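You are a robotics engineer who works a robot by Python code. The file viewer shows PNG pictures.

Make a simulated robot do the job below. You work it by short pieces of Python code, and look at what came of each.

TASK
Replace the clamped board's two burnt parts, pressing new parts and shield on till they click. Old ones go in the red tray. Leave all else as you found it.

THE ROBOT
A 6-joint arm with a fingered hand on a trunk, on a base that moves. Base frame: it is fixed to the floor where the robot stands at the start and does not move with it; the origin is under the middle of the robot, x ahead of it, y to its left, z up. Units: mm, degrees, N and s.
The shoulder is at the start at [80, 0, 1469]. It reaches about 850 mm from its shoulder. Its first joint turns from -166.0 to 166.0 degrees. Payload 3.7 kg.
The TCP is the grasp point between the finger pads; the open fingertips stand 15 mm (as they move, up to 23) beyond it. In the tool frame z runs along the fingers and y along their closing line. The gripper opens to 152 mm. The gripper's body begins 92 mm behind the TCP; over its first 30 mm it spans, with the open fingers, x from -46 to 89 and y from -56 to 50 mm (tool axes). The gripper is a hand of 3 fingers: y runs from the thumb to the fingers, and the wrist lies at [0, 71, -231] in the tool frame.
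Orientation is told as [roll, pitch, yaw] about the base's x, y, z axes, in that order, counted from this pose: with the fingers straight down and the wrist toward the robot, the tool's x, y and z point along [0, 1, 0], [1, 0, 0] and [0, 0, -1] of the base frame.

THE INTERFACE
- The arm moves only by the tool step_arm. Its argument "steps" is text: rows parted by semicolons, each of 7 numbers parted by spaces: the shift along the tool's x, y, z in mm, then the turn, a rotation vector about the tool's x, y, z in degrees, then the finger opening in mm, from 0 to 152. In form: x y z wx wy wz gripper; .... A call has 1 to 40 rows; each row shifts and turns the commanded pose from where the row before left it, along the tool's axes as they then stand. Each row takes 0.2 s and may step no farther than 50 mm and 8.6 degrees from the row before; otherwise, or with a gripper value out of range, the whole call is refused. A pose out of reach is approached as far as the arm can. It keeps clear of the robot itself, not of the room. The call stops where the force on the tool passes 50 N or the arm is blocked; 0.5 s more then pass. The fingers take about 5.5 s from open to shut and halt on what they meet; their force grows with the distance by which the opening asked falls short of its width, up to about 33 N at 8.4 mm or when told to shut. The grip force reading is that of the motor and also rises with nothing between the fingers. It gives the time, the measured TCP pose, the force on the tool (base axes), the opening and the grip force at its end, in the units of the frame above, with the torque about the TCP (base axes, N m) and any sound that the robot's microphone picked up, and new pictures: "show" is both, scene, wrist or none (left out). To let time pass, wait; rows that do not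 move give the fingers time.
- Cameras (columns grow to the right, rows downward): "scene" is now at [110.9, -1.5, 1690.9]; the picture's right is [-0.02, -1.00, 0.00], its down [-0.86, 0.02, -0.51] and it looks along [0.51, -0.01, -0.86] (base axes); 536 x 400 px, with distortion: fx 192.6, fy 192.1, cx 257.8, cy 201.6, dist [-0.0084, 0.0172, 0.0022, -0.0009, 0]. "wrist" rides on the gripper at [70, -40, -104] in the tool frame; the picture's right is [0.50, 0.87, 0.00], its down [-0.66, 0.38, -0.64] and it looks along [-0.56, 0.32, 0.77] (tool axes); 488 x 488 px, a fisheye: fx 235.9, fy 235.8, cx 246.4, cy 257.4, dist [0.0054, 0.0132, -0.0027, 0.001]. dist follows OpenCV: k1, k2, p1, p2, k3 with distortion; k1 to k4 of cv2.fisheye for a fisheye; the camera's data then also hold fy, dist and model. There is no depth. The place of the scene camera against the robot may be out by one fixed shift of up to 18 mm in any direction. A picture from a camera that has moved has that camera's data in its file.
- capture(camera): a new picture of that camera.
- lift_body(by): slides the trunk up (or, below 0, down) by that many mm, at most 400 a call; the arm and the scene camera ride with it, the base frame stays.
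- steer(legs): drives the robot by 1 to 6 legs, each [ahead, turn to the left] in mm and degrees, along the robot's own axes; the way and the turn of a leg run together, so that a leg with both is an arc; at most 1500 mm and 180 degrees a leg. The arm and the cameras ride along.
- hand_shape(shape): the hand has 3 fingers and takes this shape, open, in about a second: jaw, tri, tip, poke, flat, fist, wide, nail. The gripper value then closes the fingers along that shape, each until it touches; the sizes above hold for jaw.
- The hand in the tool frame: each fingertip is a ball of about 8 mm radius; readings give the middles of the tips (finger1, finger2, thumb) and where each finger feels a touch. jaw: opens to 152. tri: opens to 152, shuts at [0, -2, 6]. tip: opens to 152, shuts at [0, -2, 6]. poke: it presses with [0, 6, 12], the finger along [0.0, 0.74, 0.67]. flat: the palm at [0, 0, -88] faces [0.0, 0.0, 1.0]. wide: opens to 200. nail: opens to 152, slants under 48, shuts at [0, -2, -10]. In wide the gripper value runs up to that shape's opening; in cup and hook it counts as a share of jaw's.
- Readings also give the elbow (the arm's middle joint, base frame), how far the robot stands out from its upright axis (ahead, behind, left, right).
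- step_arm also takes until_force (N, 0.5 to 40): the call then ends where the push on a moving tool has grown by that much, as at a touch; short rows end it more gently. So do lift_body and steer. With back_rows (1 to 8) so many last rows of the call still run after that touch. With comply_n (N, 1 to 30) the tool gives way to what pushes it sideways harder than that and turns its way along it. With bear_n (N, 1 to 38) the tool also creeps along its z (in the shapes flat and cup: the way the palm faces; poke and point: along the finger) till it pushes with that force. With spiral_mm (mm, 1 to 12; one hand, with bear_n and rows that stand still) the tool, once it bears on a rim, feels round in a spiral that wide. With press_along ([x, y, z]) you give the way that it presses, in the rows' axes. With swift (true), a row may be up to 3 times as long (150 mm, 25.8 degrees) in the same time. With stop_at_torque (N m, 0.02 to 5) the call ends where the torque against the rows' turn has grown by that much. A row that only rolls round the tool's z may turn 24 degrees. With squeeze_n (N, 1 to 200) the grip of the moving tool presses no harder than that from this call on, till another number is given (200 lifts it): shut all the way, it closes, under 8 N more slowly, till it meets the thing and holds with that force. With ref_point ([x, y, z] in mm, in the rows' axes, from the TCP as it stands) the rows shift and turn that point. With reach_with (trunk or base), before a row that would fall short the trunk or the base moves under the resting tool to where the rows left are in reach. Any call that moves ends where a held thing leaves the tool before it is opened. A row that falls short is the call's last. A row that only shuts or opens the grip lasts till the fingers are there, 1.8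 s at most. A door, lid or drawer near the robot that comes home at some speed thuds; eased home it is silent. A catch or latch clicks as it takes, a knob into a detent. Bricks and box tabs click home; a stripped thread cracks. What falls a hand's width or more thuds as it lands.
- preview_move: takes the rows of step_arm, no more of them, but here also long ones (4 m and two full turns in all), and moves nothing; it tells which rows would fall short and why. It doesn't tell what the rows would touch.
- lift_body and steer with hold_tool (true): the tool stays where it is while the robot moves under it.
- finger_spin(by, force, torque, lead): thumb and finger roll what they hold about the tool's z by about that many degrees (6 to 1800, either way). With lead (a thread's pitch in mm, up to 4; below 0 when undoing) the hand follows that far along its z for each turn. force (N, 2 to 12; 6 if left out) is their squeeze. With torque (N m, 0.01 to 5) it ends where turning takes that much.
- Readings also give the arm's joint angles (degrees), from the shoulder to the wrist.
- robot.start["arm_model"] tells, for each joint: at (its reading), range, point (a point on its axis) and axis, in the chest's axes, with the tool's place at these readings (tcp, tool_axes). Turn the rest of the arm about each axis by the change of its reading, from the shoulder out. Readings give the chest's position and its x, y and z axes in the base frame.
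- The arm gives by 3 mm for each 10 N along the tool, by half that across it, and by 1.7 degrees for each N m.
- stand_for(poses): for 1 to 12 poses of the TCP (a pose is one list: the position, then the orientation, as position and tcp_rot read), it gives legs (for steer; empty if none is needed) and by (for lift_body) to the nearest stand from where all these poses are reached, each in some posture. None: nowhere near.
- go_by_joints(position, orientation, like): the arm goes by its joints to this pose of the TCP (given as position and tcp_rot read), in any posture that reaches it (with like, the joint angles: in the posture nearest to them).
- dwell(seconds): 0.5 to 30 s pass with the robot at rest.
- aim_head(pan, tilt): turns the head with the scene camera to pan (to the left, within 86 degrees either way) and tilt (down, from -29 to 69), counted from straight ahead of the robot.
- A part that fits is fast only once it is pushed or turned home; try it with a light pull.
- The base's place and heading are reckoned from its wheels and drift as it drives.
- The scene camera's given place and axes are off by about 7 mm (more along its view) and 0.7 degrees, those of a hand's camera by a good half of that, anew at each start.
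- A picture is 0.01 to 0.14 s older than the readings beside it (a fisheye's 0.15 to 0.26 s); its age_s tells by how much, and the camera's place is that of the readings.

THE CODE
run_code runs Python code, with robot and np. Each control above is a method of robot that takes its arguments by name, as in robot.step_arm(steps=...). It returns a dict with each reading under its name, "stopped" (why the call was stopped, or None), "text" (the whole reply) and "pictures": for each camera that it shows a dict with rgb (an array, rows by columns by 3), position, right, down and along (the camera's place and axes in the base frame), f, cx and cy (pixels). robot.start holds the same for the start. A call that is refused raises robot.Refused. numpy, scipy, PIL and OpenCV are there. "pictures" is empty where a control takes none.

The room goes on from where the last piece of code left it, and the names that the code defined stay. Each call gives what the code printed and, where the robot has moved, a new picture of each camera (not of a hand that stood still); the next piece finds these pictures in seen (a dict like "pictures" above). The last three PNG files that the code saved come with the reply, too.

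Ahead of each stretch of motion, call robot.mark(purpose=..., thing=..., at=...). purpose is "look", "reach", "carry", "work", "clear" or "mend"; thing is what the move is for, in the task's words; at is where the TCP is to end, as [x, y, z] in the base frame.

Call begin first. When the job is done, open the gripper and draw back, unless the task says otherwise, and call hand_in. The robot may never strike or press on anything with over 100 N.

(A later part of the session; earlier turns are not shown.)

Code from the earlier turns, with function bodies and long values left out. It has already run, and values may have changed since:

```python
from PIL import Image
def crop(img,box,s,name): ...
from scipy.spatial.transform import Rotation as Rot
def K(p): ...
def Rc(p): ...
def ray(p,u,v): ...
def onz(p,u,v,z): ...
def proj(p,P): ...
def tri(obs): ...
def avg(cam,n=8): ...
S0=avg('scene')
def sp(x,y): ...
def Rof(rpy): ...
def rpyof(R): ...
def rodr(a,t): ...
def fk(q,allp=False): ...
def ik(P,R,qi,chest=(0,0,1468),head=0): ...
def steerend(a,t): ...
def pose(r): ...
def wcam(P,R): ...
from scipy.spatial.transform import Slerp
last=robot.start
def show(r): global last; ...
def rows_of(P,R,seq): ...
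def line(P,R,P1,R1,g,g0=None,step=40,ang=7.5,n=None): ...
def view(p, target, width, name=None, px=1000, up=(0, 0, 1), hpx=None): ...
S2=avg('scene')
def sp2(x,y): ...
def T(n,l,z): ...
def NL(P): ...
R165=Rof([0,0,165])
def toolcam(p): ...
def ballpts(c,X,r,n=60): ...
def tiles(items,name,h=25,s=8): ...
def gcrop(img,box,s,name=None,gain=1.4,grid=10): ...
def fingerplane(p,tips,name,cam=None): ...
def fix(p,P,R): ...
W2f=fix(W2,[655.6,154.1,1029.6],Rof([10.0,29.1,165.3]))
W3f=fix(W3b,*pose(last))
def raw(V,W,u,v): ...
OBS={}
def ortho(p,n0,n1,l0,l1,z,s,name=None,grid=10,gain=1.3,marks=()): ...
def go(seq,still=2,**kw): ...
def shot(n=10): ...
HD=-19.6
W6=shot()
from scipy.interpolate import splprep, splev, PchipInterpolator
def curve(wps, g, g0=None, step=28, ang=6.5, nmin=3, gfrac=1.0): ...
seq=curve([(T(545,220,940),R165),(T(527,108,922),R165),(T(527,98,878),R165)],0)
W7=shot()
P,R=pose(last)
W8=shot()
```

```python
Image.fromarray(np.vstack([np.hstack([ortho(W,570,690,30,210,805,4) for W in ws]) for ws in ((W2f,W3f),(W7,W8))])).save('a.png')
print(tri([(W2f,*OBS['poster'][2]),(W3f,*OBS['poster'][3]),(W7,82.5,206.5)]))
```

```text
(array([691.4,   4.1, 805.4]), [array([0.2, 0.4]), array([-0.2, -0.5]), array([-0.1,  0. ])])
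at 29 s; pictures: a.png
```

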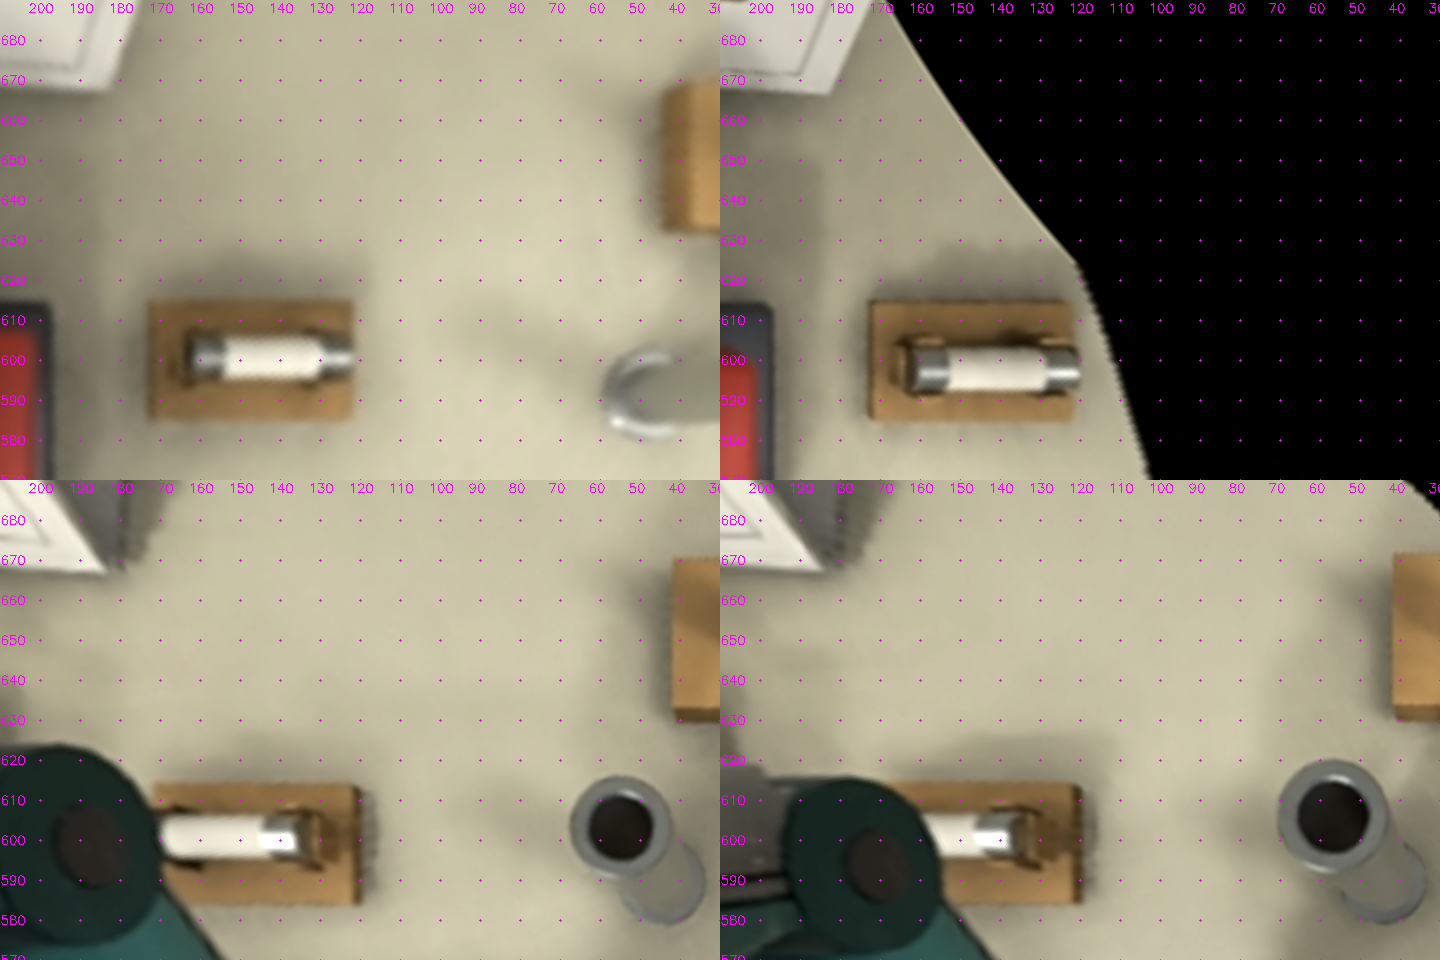

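```python
robot.mark(purpose='carry',thing='shield',at=T(528.5,96.5,851).tolist())
show(robot.step_arm(steps='; '.join(['0 0 2 0 0 0 0']*6),until_force=2.5)); print(NL(np.array(last['position'])))
W8=shot(); L8=last
```

```text
stopped: stopped in row 3: the force on the tool changed by as much as was asked; the commanded pose now lies on the row's line, as far along as the tool got | time_s: 29.7 | position: [535.1, -41.6, 854.8] | tcp_rot: [-0.3, -0.2, 165.3] | ft_force: [0.8, -0.3, 0.4] | ft_torque: [0.03, 0.1, 0.0] | gripper_width: 19.0 | gripper_force: 25.6 | shape: jaw | fingertips: [[11.8, 6.6, 4.7], [-13.0, 6.5, 5.3], [0.0, -13.4, 2.9]] | touch: [[7.8, 7.9, 5.0], [-6.6, 6.6, 4.7], [0.3, -8.0, 3.2]] | joint angles: [-33.7, -22.1, 0.0, 107.9, -22.6, -51.8, -142.7] | joints allow a turn about the tool's z of: [100.0, 0.0] | robot x, y, heading: [233.4, -37.8, -19.6] | chest position: [234.1, -39.9, 1468.9] | stopped in row 3: the force on the tool changed by as much as was asked; the commanded pose now lies on the row's line, as far along as the tool got
[527.6  98.3 854.8]
at 30 s; pictures: scene, wrist
```

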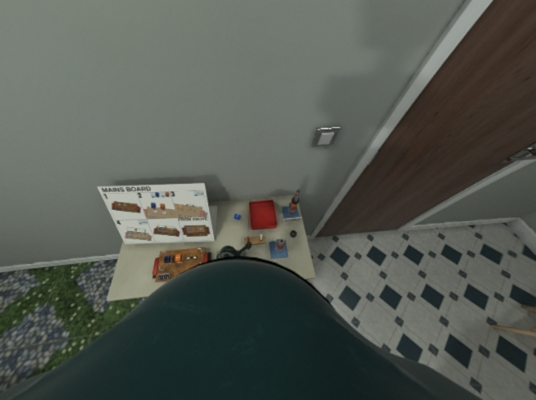

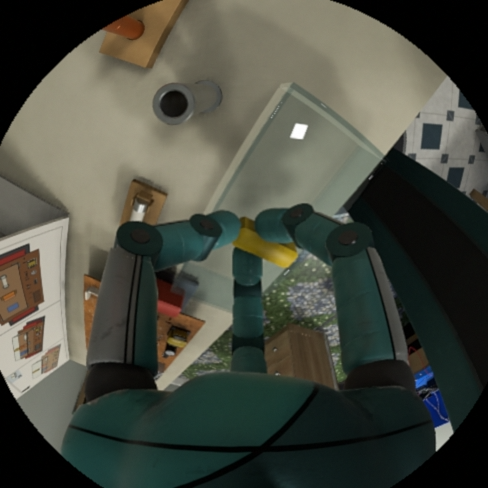

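```python
robot.mark(purpose='clear',thing='shield',at=T(528,98,900).tolist())
show(robot.step_arm(steps='0 0 0 0 0 0 36; 0 0 0 0 0 0 36; 0 0 -6 0 0 0 38; 0 0 -14 0 0 0 42; 0 0 -16 0 0 0 46; 0 0 -10 0 0 0 46; 0 0 0 0 0 0 46; 0 0 0 0 0 0 46'))
W9=shot()
robot.mark(purpose='reach',thing='burnt relay',at=T(592,373,856).tolist())
go(curve([(T(550,200,918),R165),(T(590,350,912),R165),(T(592,373,895),R165)],46),still=3)
W10=shot(); gcrop(W10['rgb'],(130,60,370,300),5,'a.png');
gcrop(W9['rgb'],(60,30,420,330),4,'b.png',grid=20);
Image.fromarray(np.hstack([ortho(W,560,620,345,400,861,8) for W in (W2f,W3f,W10)])).save('c.png')
```

```text
stopped: None | time_s: 32.3 | position: [534.3, -42.8, 900.8] | tcp_rot: [-0.4, -0.2, 165.4] | ft_force: [0.2, 0.2, -0.3] | mean force: [-0.01, -0.52, -0.01] | ft_torque: [0.0, -0.03, 0.0] | gripper_width: 46.2 | gripper_force: 0.1 | shape: jaw | fingertips: [[27.3, 16.4, 6.0], [-27.6, 15.3, 5.5], [0.5, -31.5, 5.9]] | joint angles: [-33.8, -23.1, 0.0, 118.6, -20.3, -60.7, -146.8] | joints allow a turn about the tool's z of: [80.0, 0.0] | robot x, y, heading: [233.4, -37.8, -19.6] | chest position: [233.7, -39.9, 1468.9]
stopped: None | time_s: 35.8 | position: [668.0, 207.0, 894.0] | tcp_rot: [0.1, 0.0, 164.9] | ft_force: [-0.3, 0.1, 0.9] | mean force: [0.29, 0.29, 0.13] | ft_torque: [-0.02, 0.06, -0.02] | gripper_width: 46.2 | gripper_force: 0.0 | shape: jaw | fingertips: [[27.3, 16.4, 6.0], [-27.6, 15.3, 5.5], [0.5, -31.5, 5.9]] | joint angles: [-64.8, 20.1, 0.0, 69.7, -36.1, -71.3, -113.7] | joints allow a turn about the tool's z of: [70.0, -40.0] | robot x, y, heading: [233.4, -37.8, -19.6] | chest position: [233.5, -40.1, 1468.9]
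NL [591.7 372.8 894. ]
at 36 s; pictures: scene, wrist, a.png, b.png, c.png
```

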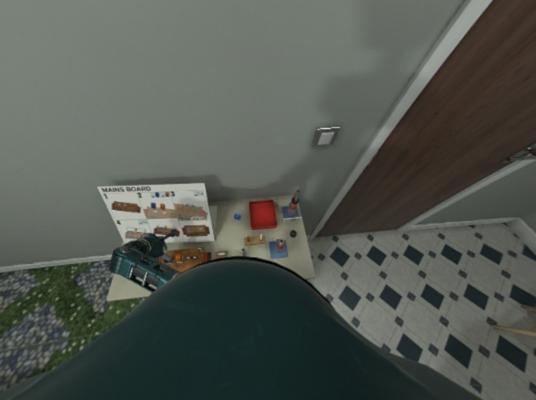

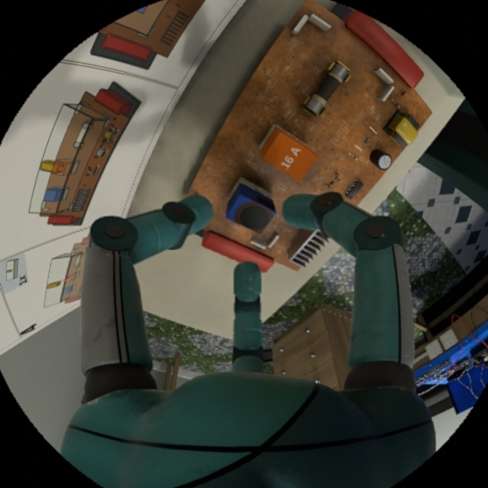

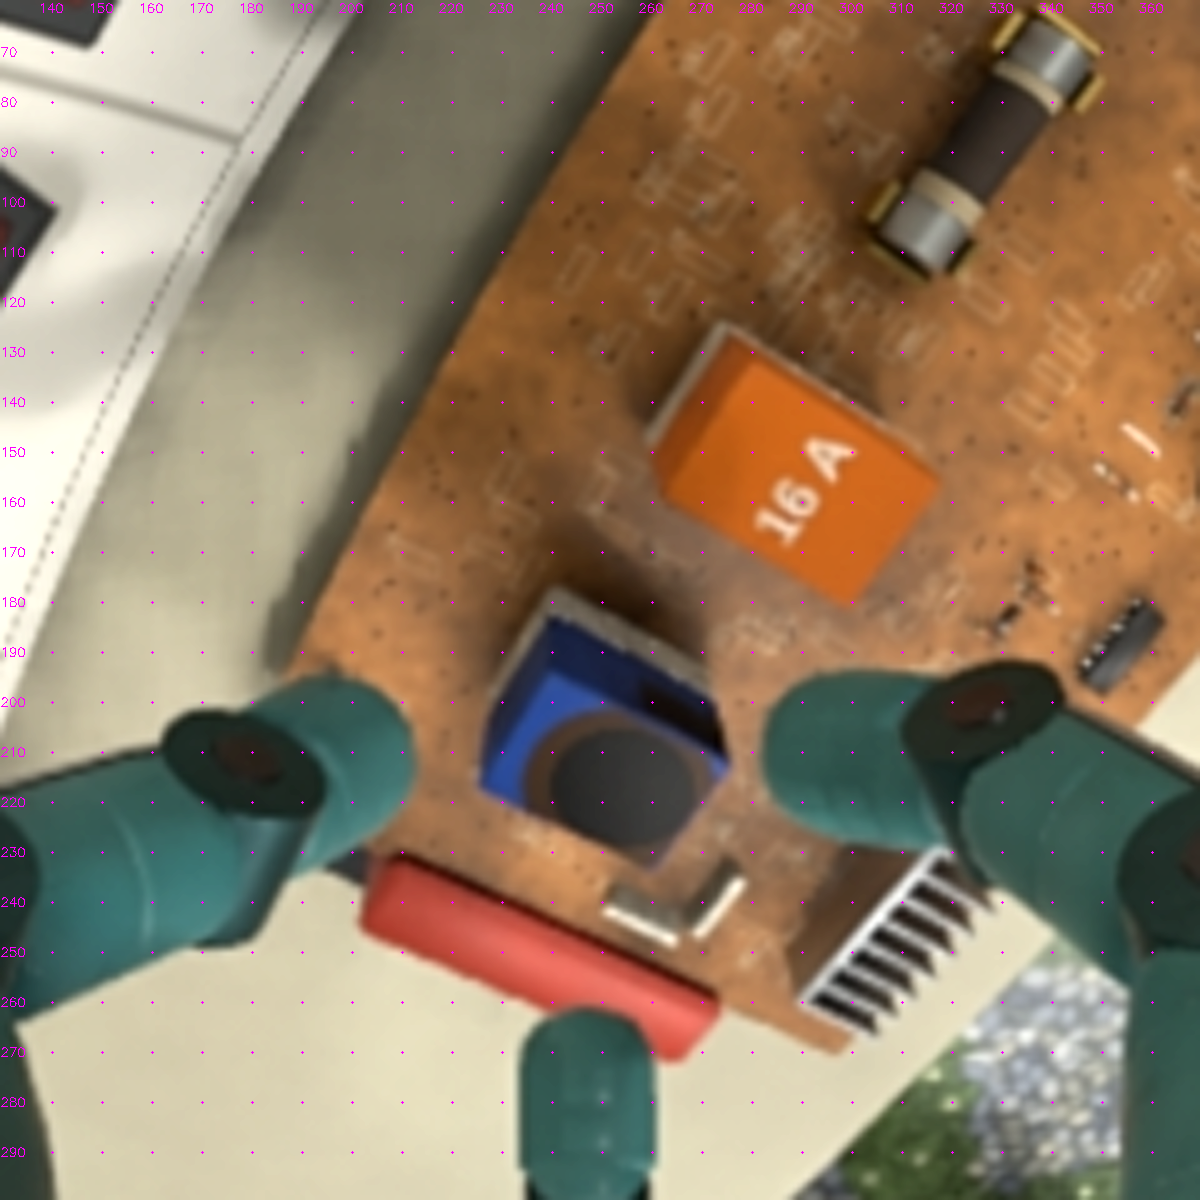

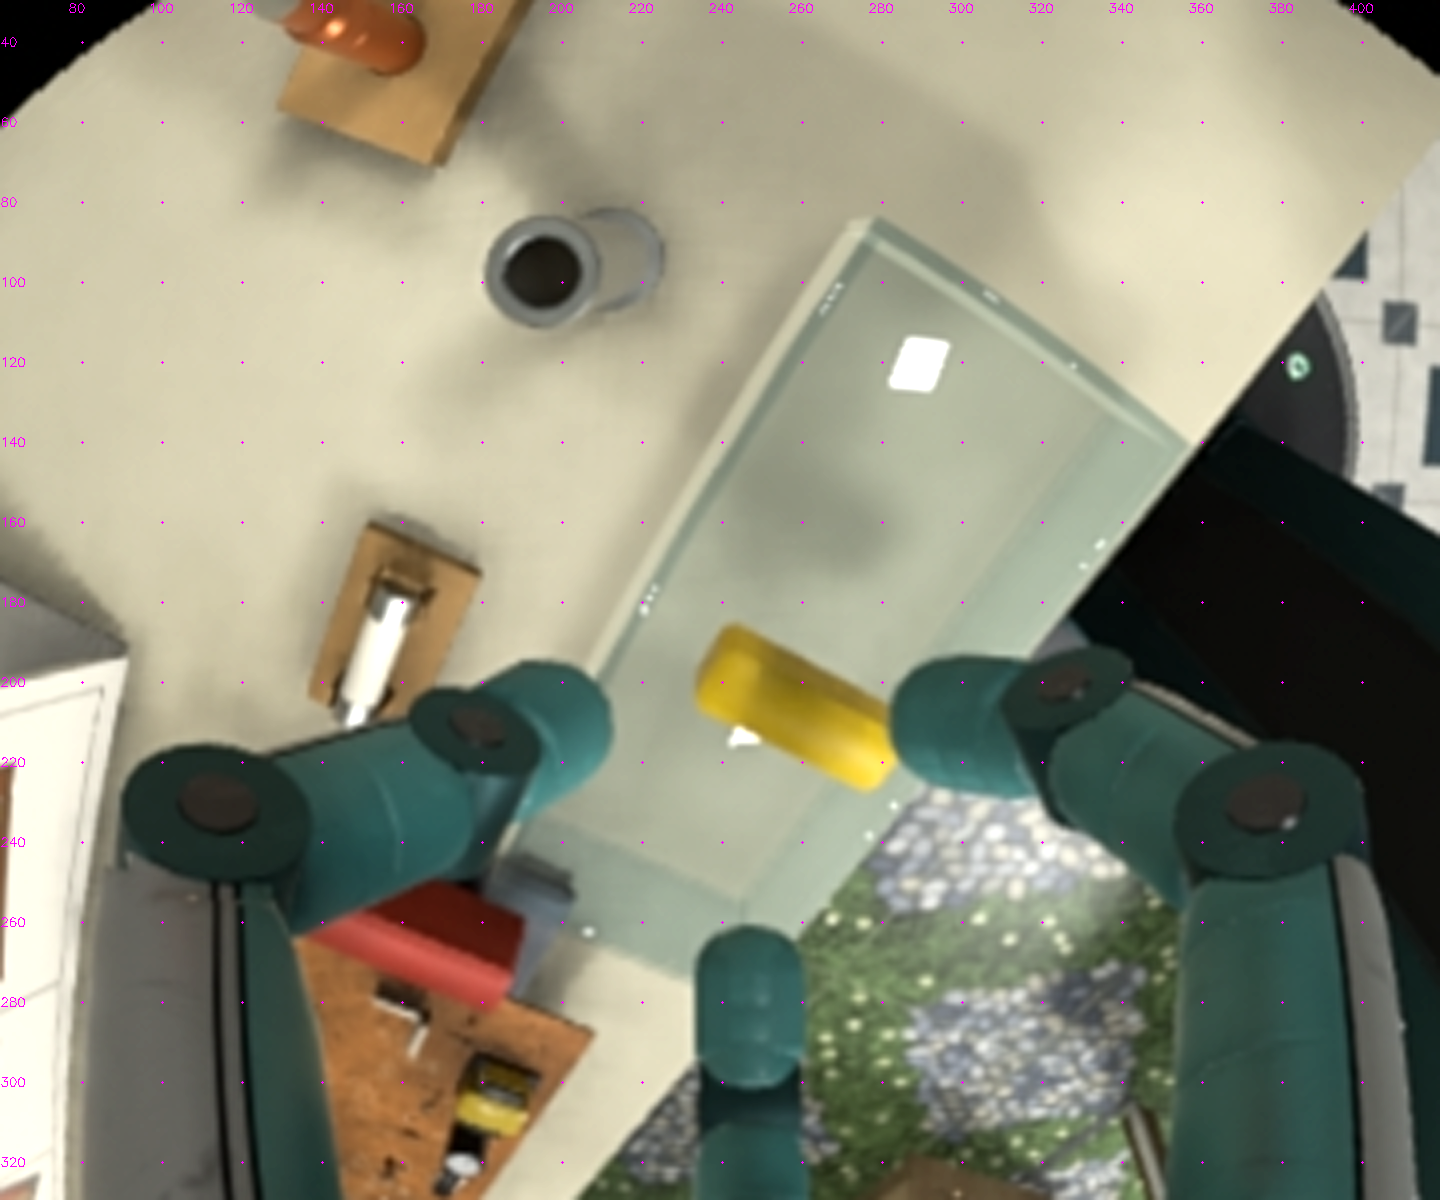

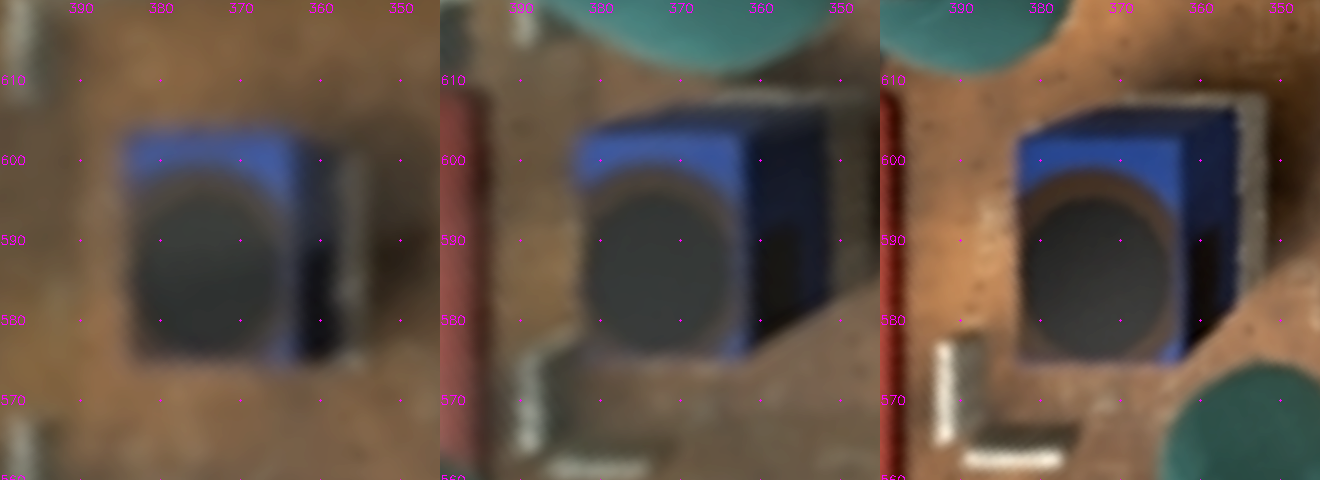

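```python
robot.mark(purpose='reach',thing='burnt relay',at=T(591.7,372.7,859).tolist())
go(curve([(T(591.7,372.7,859),R165)],40,step=10),still=3)
W11=shot(); L11=last
robot.mark(purpose='work',thing='burnt relay',at=T(591.7,372.7,859).tolist())
show(robot.step_arm(steps='; '.join(['0 0 0 0 0 0 0']*4),squeeze_n=25))
W12=shot(); L12=last; print(NL(W12['P']))
Image.fromarray(np.hstack([gcrop(W['rgb'],(180,170,320,310),5) for W in (W11,W12)])).save('a.png')
```

```text
stopped: None | time_s: 37.7 | position: [668.9, 209.2, 860.5] | tcp_rot: [0.2, -0.1, 164.8] | ft_force: [0.1, 1.7, 5.5] | mean force: [-0.2, 2.22, 5.17] | ft_torque: [-0.15, 0.16, -0.04] | gripper_width: 40.8 | gripper_force: 0.1 | shape: jaw | fingertips: [[22.4, 13.6, 5.9], [-23.6, 14.2, 6.2], [0.3, -28.4, 5.9]] | touch: [[38.7, 18.8, 0.7], None, None] | joint angles: [-64.8, 22.3, 0.0, 58.9, -38.2, -64.5, -108.1] | joints allow a turn about the tool's z of: [50.0, -40.0] | robot x, y, heading: [233.4, -37.8, -19.6] | chest position: [233.4, -38.4, 1468.9]
NL [592.  375.2 860.5]
stopped: None | time_s: 39.7 | position: [669.9, 206.3, 856.8] | tcp_rot: [0.3, 0.0, 164.9] | ft_force: [2.2, 0.3, 0.8] | mean force: [0.57, 0.85, 1.87] | ft_torque: [-0.09, 0.05, -0.05] | gripper_width: 21.7 | gripper_force: 24.9 | shape: jaw | fingertips: [[16.2, 8.6, 5.7], [-16.6, 10.5, 5.3], [-0.2, -15.1, 4.6]] | touch: [[9.5, 8.8, 5.4], [-10.4, 10.4, 5.1], [0.4, -9.6, 5.2]] | joint angles: [-64.7, 22.0, 0.0, 58.8, -38.3, -64.2, -107.9] | joints allow a turn about the tool's z of: [50.0, -40.0] | robot x, y, heading: [233.5, -37.8, -19.6] | chest position: [234.3, -38.1, 1468.7]
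[593.7 372.7 856.8]
at 40 s; pictures: scene, wrist, a.png
```

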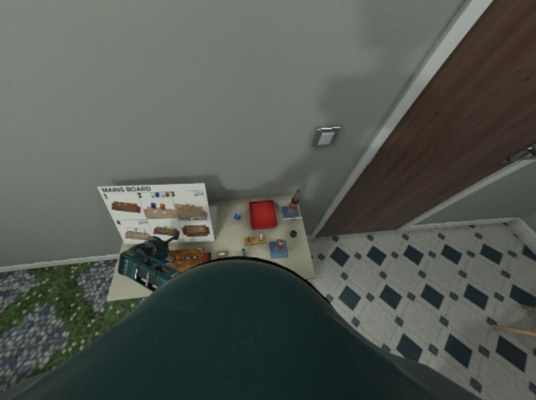

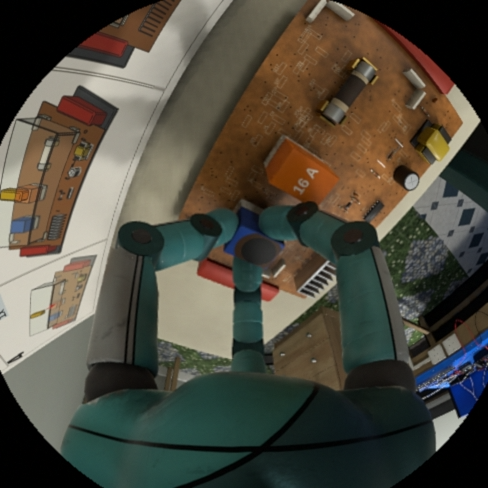

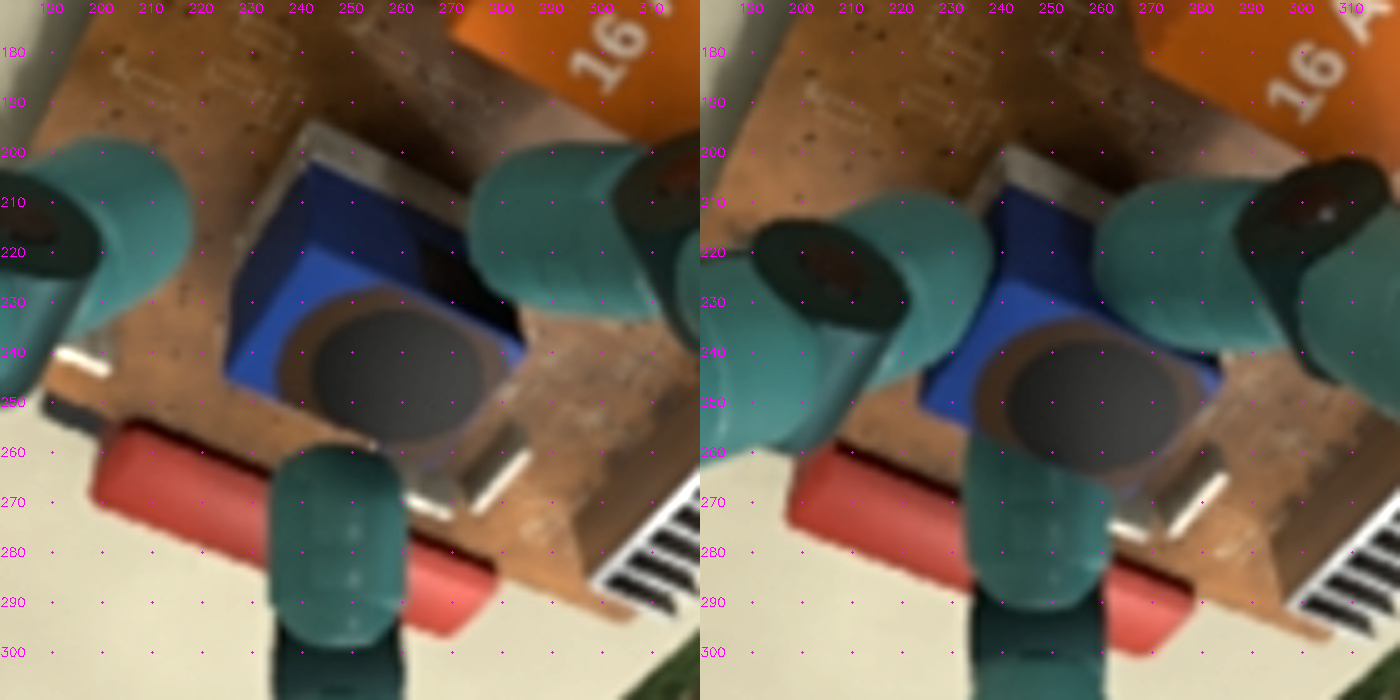

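```python
robot.mark(purpose='work',thing='burnt relay',at=T(593.7,372.7,890).tolist())
show(robot.step_arm(steps='; '.join(f'0 0 {-d} 0 0 0 0' for d in (2,2,2,2,3,3,4,6,6,4,0,0,0))))
W13=shot(); L13=last; print(NL(W13['P']))
gcrop(W13['rgb'],(170,130,330,310),6,'a.png');
```

```text
stopped: None | time_s: 42.8 | position: [669.6, 206.9, 891.9] | tcp_rot: [0.1, -0.1, 164.8] | ft_force: [0.4, -0.5, -0.6] | mean force: [0.01, -0.24, -0.19] | ft_torque: [0.0, -0.03, -0.01] | gripper_width: 21.7 | gripper_force: 25.3 | shape: jaw | fingertips: [[16.2, 8.6, 5.7], [-16.6, 10.5, 5.3], [0.4, -13.7, 4.8]] | touch: [[9.3, 8.2, 4.6], [-10.6, 9.6, 4.9], [0.2, -8.9, 3.7]] | joint angles: [-64.7, 20.3, 0.0, 69.1, -36.1, -70.9, -113.5] | joints allow a turn about the tool's z of: [70.0, -40.0] | robot x, y, heading: [233.5, -37.8, -19.6] | chest position: [233.9, -38.6, 1468.5] | heard: pop
[593.2 373.2 891.9]
at 43 s; pictures: scene, wrist, a.png
```

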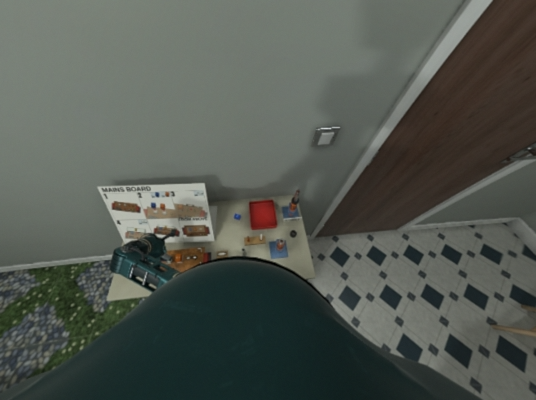

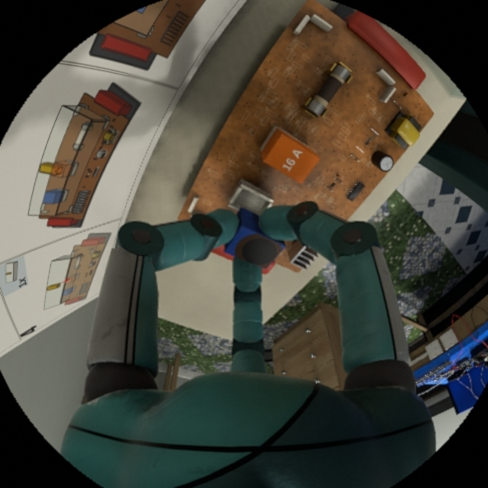

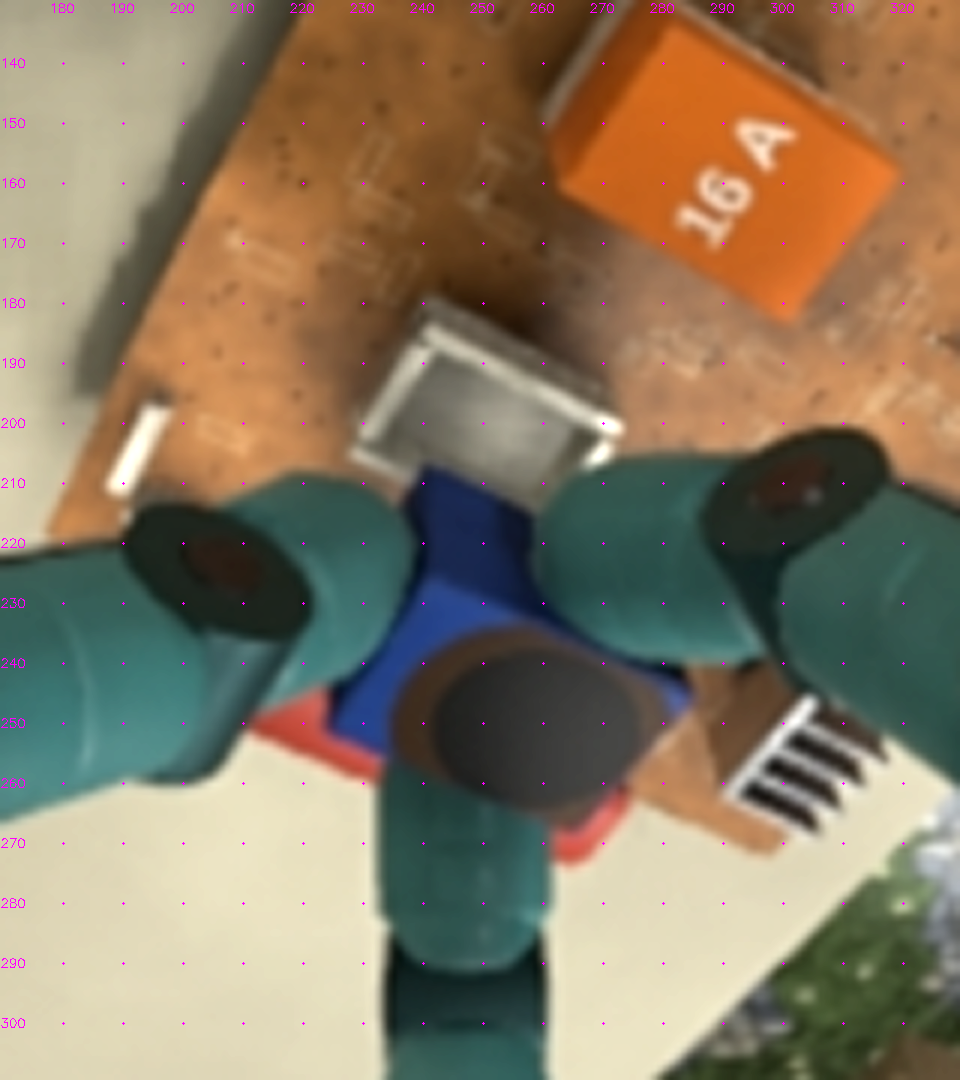

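```python
S3=avg('scene',10)
Image.fromarray(ortho(S3,560,900,-250,450,803,2,grid=50)).save('a.png')
print('orange tip',NL(tri([(S0,*sp(775,528)),(S2,*sp2(709,362))])[0]))
print('white tip',NL(tri([(S0,*sp(846,538)),(S2,*sp2(788,354))])[0]))
print('vial top',NL(tri([(S0,*sp(735,581)),(S2,*sp2(680,448)),(W7,185.3,102.5)])[0]))
print('iron tip',NL(tri([(S0,*sp(1127,338)),(S2,*sp2(1010,90))])[0]))
print('other tip',NL(tri([(S0,*sp(950,577)),(S2,*sp2(909,396))])[0]))
for a,b in (((832,385),(717,157)),((960,404),(860,148)),((937,547),(882,312)),((800,521),(728,326))): print('tray',NL(tri([(S0,*sp(*a)),(S2,*sp2(*b))])[0]))
print('poster corner',NL(tri([(S0,*sp(602,513)),(S2,*sp2(506,397))])[0]),'top',NL(tri([(S0,*sp(652,182)),(S2,*sp2(446,48))])[0]))
Image.fromarray(ortho(W13,565,615,350,400,840,14,grid=5)).save('b.png')
```

```text
orange tip [660.3  27.2 878. ]
white tip [655.  -31.2 892.3]
vial top [588.9  47.6 896.2]
iron tip [ 752.8 -187.6 1069.9]
other tip [ 590.2 -103.9  964.3]
tray [856.5   4.9 845.8]
tray [ 833.5 -111.3  878.4]
tray [ 705.9 -114.1  832.8]
tray [710.    8.6 824.1]
poster corner [658.9 179.9 849.5] top [ 810.5  175.2 1087.6]
at 43 s; pictures: a.png, b.png
```

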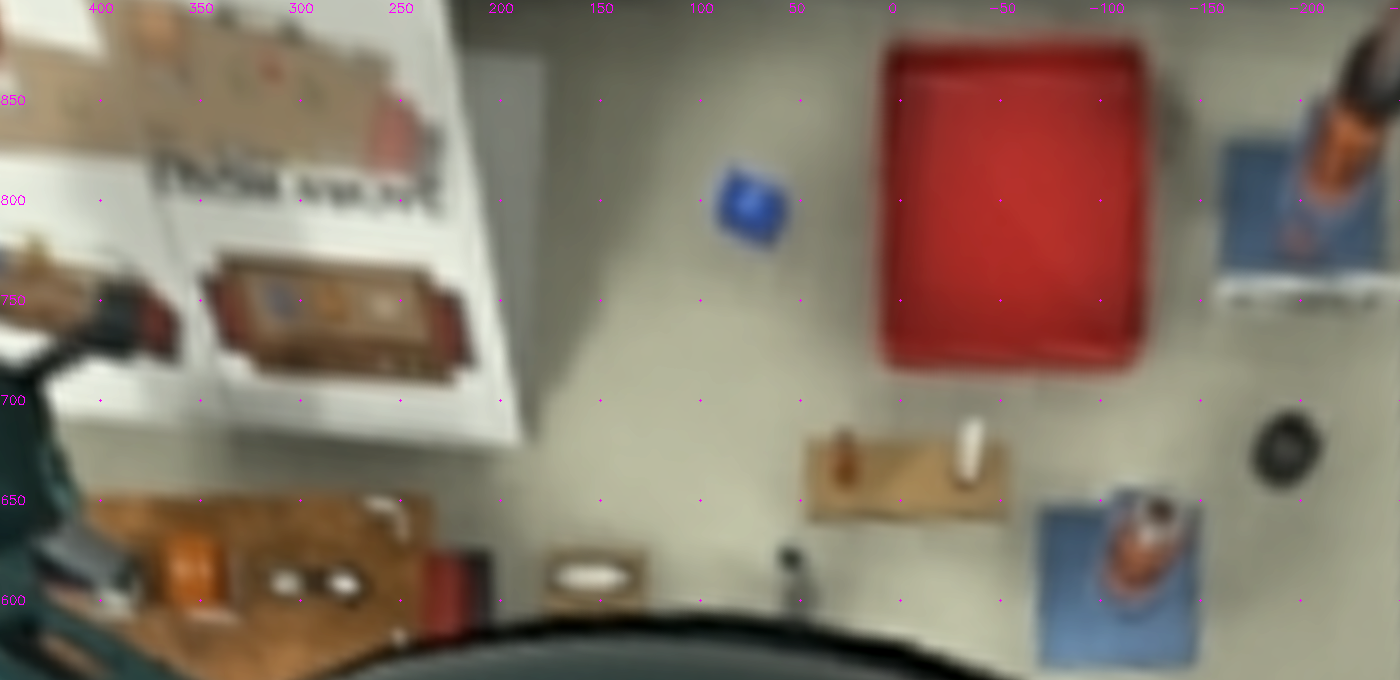

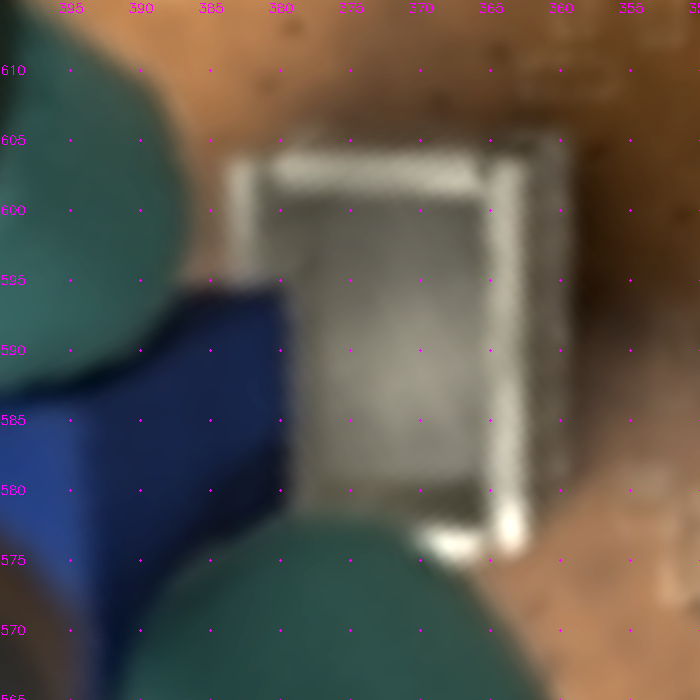

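```python
R140=Rof([0,0,140])
def check(seq):
    q=np.array(last['joint angles']); worst=0; qs=[]
    for P,R,g in seq:
        q,e=ik(P,R,q,np.array(last['chest position']),last['robot x, y, heading'][2]); worst=max(worst,e); qs.append(q)
    qs=np.array(qs); print('worst',round(worst,2),qs.min(0),qs.max(0)); return worst
seq=curve([(T(595,330,918),Rof([0,0,163])),(T(625,160,930),Rof([0,0,152])),(T(740,50,930),Rof([0,0,144])),(T(770,-35,905),R140),(T(772,-45,870),R140)],0)
assert check(seq+[(T(772,-45,826),R140,0)])<1
robot.mark(purpose='carry',thing='burnt relay',at=T(772,-45,830).tolist())
go(seq,still=3)
W14=shot(); gcrop(W14['rgb'],(0,0,488,400),3,'a.png',grid=20);
```

```text
worst 0.0 [ -63.9   -1.6    0.    54.3  -35.6  -79.3 -154.1] [   0.1   20.2    0.   106.7  -16.4  -38.2 -115. ]
stopped: None | time_s: 48.7 | position: [734.2, -243.8, 871.5] | tcp_rot: [-0.2, 0.3, 140.6] | ft_force: [0.2, -0.2, -0.9] | mean force: [0.2, -0.11, -0.55] | ft_torque: [0.01, 0.02, 0.03] | gripper_width: 21.9 | gripper_force: 24.3 | shape: jaw | fingertips: [[16.2, 8.6, 5.7], [-15.9, 9.1, 5.2], [-0.2, -15.8, 4.3]] | touch: [[10.3, 8.1, 5.1], [-10.6, 9.0, 4.5], [0.6, -10.1, 5.1]] | joint angles: [0.0, 17.0, 0.0, 69.4, -16.7, -49.0, -153.3] | joints allow a turn about the tool's z of: [80.0, -10.0] | robot x, y, heading: [233.4, -37.8, -19.6] | chest position: [233.9, -38.8, 1468.5]
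NL [772.3 -45.5 871.5]
at 49 s; pictures: scene, wrist, a.png
```

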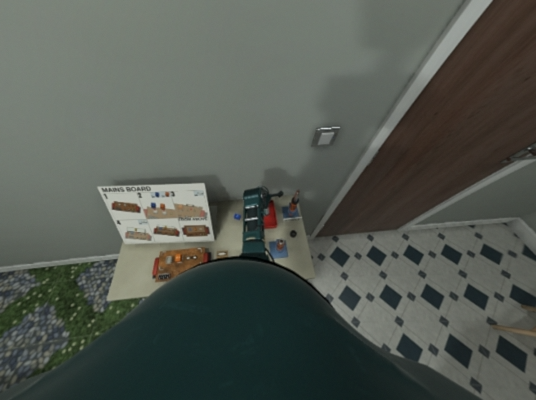

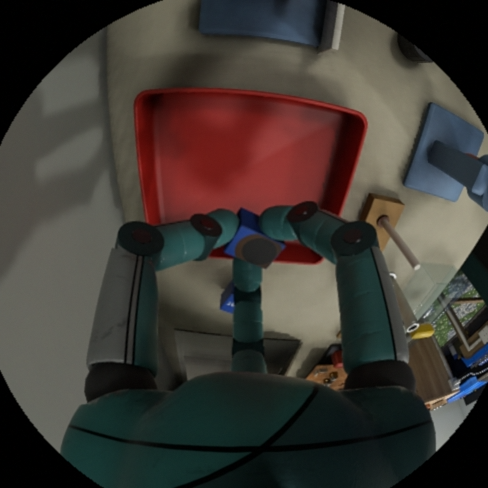

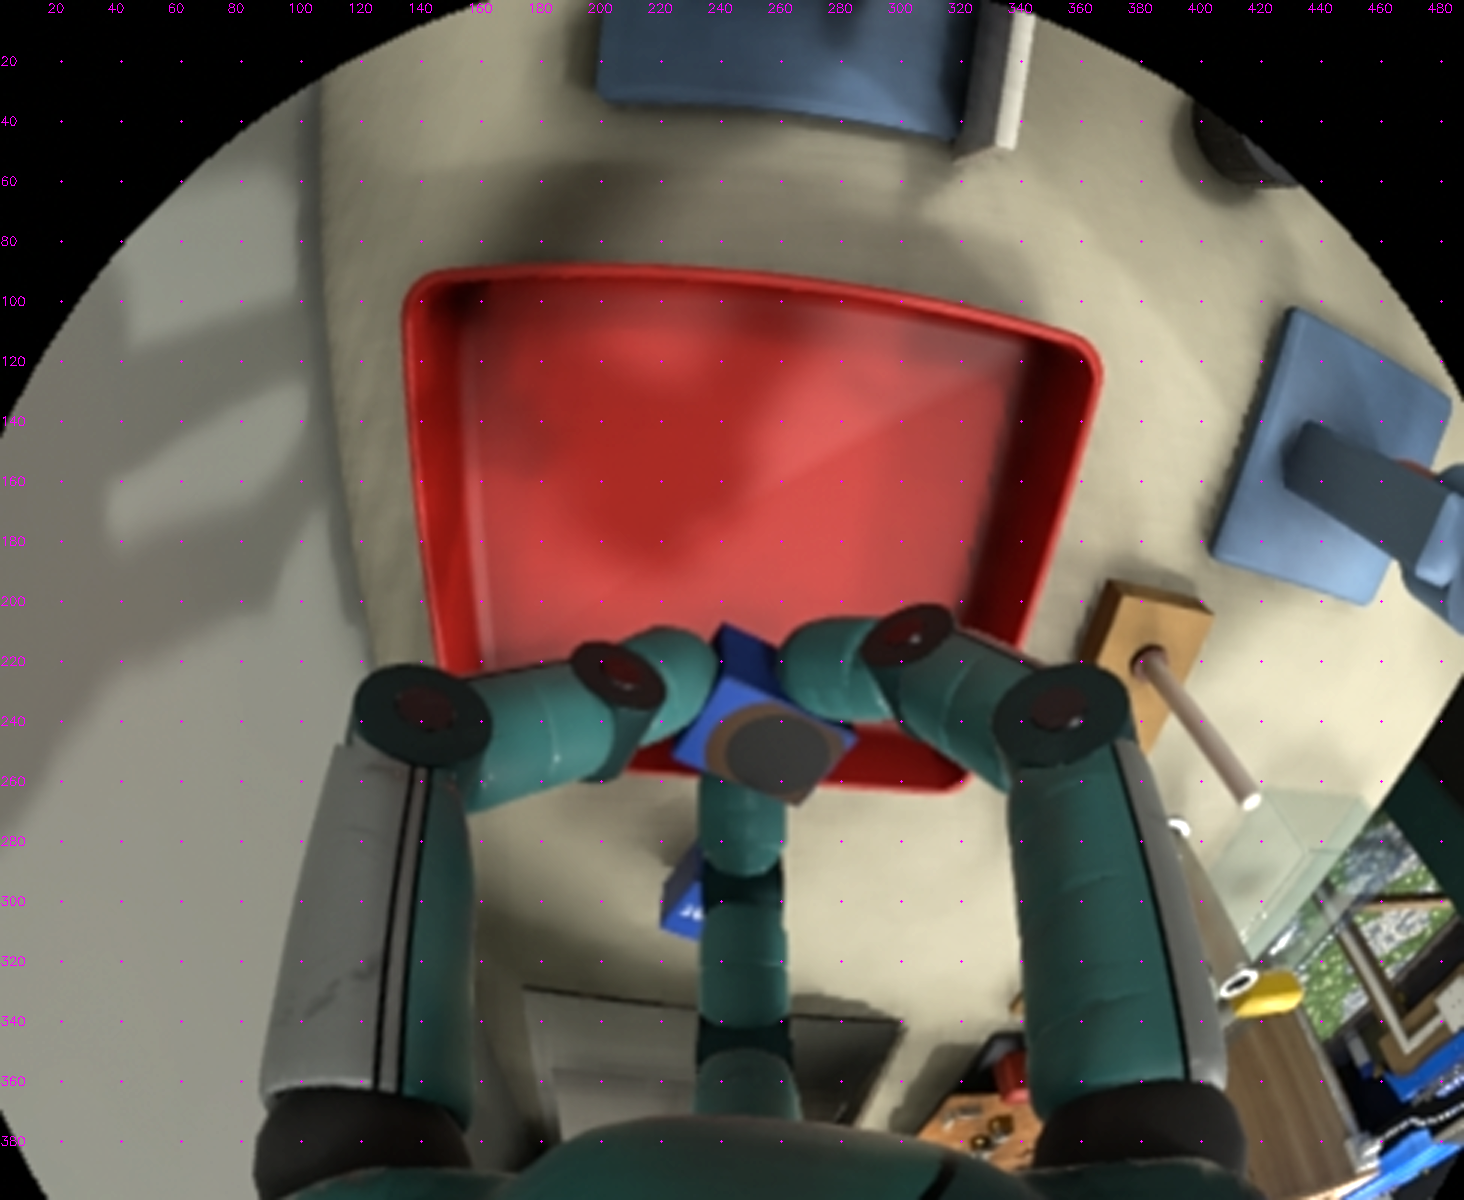

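```python
P,R=pose(last)
seq=[(T(771,-47,862),R140,0),(T(770,-50,850),R140,0),(T(770,-51,840),R140,0)]+[(T(770,-51,z),R140,0) for z in (836,833,830,827,824,821)]
go(seq,still=0,until_force=2.5)
W15=shot(); L15=last
```

```text
stopped: stopped in row 8: the force on the tool changed by as much as was asked; the commanded pose now lies on the row's line, as far along as the tool got | time_s: 51.5 | position: [731.8, -247.4, 830.5] | tcp_rot: [0.2, -0.2, 139.6] | ft_force: [0.1, -0.8, 1.1] | ft_torque: [0.03, -0.01, 0.01] | gripper_width: 21.9 | gripper_force: 24.7 | shape: jaw | fingertips: [[14.1, 7.8, 5.9], [-15.9, 9.1, 5.2], [0.5, -15.2, 5.4]] | touch: [[10.0, 7.4, 4.9], [-11.2, 10.2, 5.4], [0.2, -9.4, 5.0]] | joint angles: [0.5, 19.9, 0.0, 55.7, -20.6, -39.4, -148.2] | joints allow a turn about the tool's z of: [60.0, -10.0] | robot x, y, heading: [233.5, -37.8, -19.6] | chest position: [234.4, -38.9, 1468.5] | stopped in row 8: the force on the tool changed by as much as was asked; the commanded pose now lies on the row's line, as far along as the tool got
NL [770.9 -49.6 830.5]
at 52 s; pictures: scene, wrist
```

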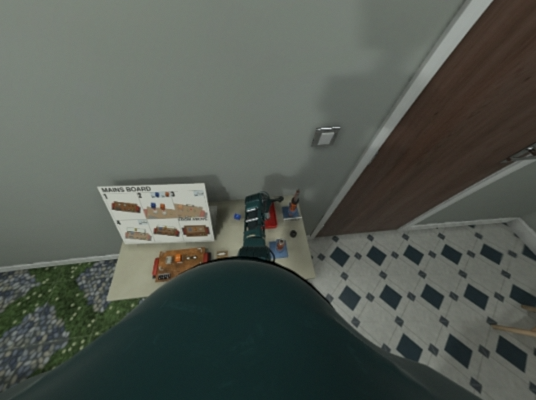

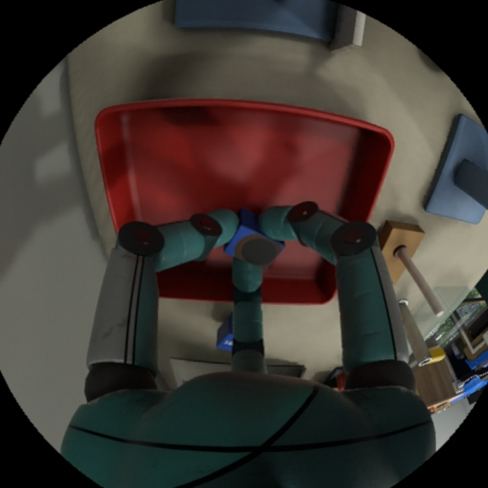

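```python
Image.fromarray(np.hstack([ortho(W,745,810,45,105,831.5,8) for W in (W2f,W14,W15)])).save('a.png')
CH=np.array(last['chest position'])
for pos,yaw in [(T(778,74,828),y) for y in (55,100,115,125,175)]+[(T(590,373,z),y) for z in (858,900) for y in (105,205,215,225)]:
    print(NL(pos),yaw,*ik(pos,Rof([0,0,yaw]),last['joint angles'],CH,HD))
```

```text
[778.  74. 828.] 55 [-18.5  43.8   0.   13.5 -32.5 -78.  -43. ] 28.402008520388282
[778.  74. 828.] 100 [-20.3  41.7   0.   13.5 -48.1 -58.4 -71.8] 0.4571604707816219
[778.  74. 828.] 115 [-19.6  30.5   0.   36.8 -44.1 -56.8 -93.4] 3.0840961726421886e-13
[778.  74. 828.] 125 [ -18.8   27.     0.    43.2  -41.3  -52.1 -105. ] 2.380768608721032e-13
[778.  74. 828.] 175 [ -14.4   20.4    0.    53.8   -8.4  -34.1 -172. ] 18.373676789032935
[590. 373. 858.] 105 [-64.8  45.7   0.   13.5 -34.  -82.6 -48.1] 3.9481278923817897
[590. 373. 858.] 205 [ -59.4   15.2    0.    69.3  -13.1  -46.2 -159.4] 4.251908359913465e-13
[590. 373. 858.] 215 [ -58.7   14.8    0.    69.7   -6.   -44.7 -172. ] 6.424852100411918
[590. 373. 858.] 225 [ -61.8   14.5    0.    69.1  -10.   -43.1 -172. ] 34.1412703889657
[590. 373. 900.] 105 [ -64.9   36.3    0.    42.8  -34.3 -100.   -59.4] 1.353567353943455e-13
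[590. 373. 900.] 205 [ -59.4   14.1    0.    80.2  -11.4  -55.7 -162.1] 3.990344665626287e-13
[590. 373. 900.] 215 [ -59.    13.7    0.    80.6   -6.1  -54.4 -172. ] 8.92655865619879
[590. 373. 900.] 225 [ -62.1   13.1    0.    80.3   -9.5  -52.8 -172. ] 38.10682057699817
at 52 s; pictures: a.png
```

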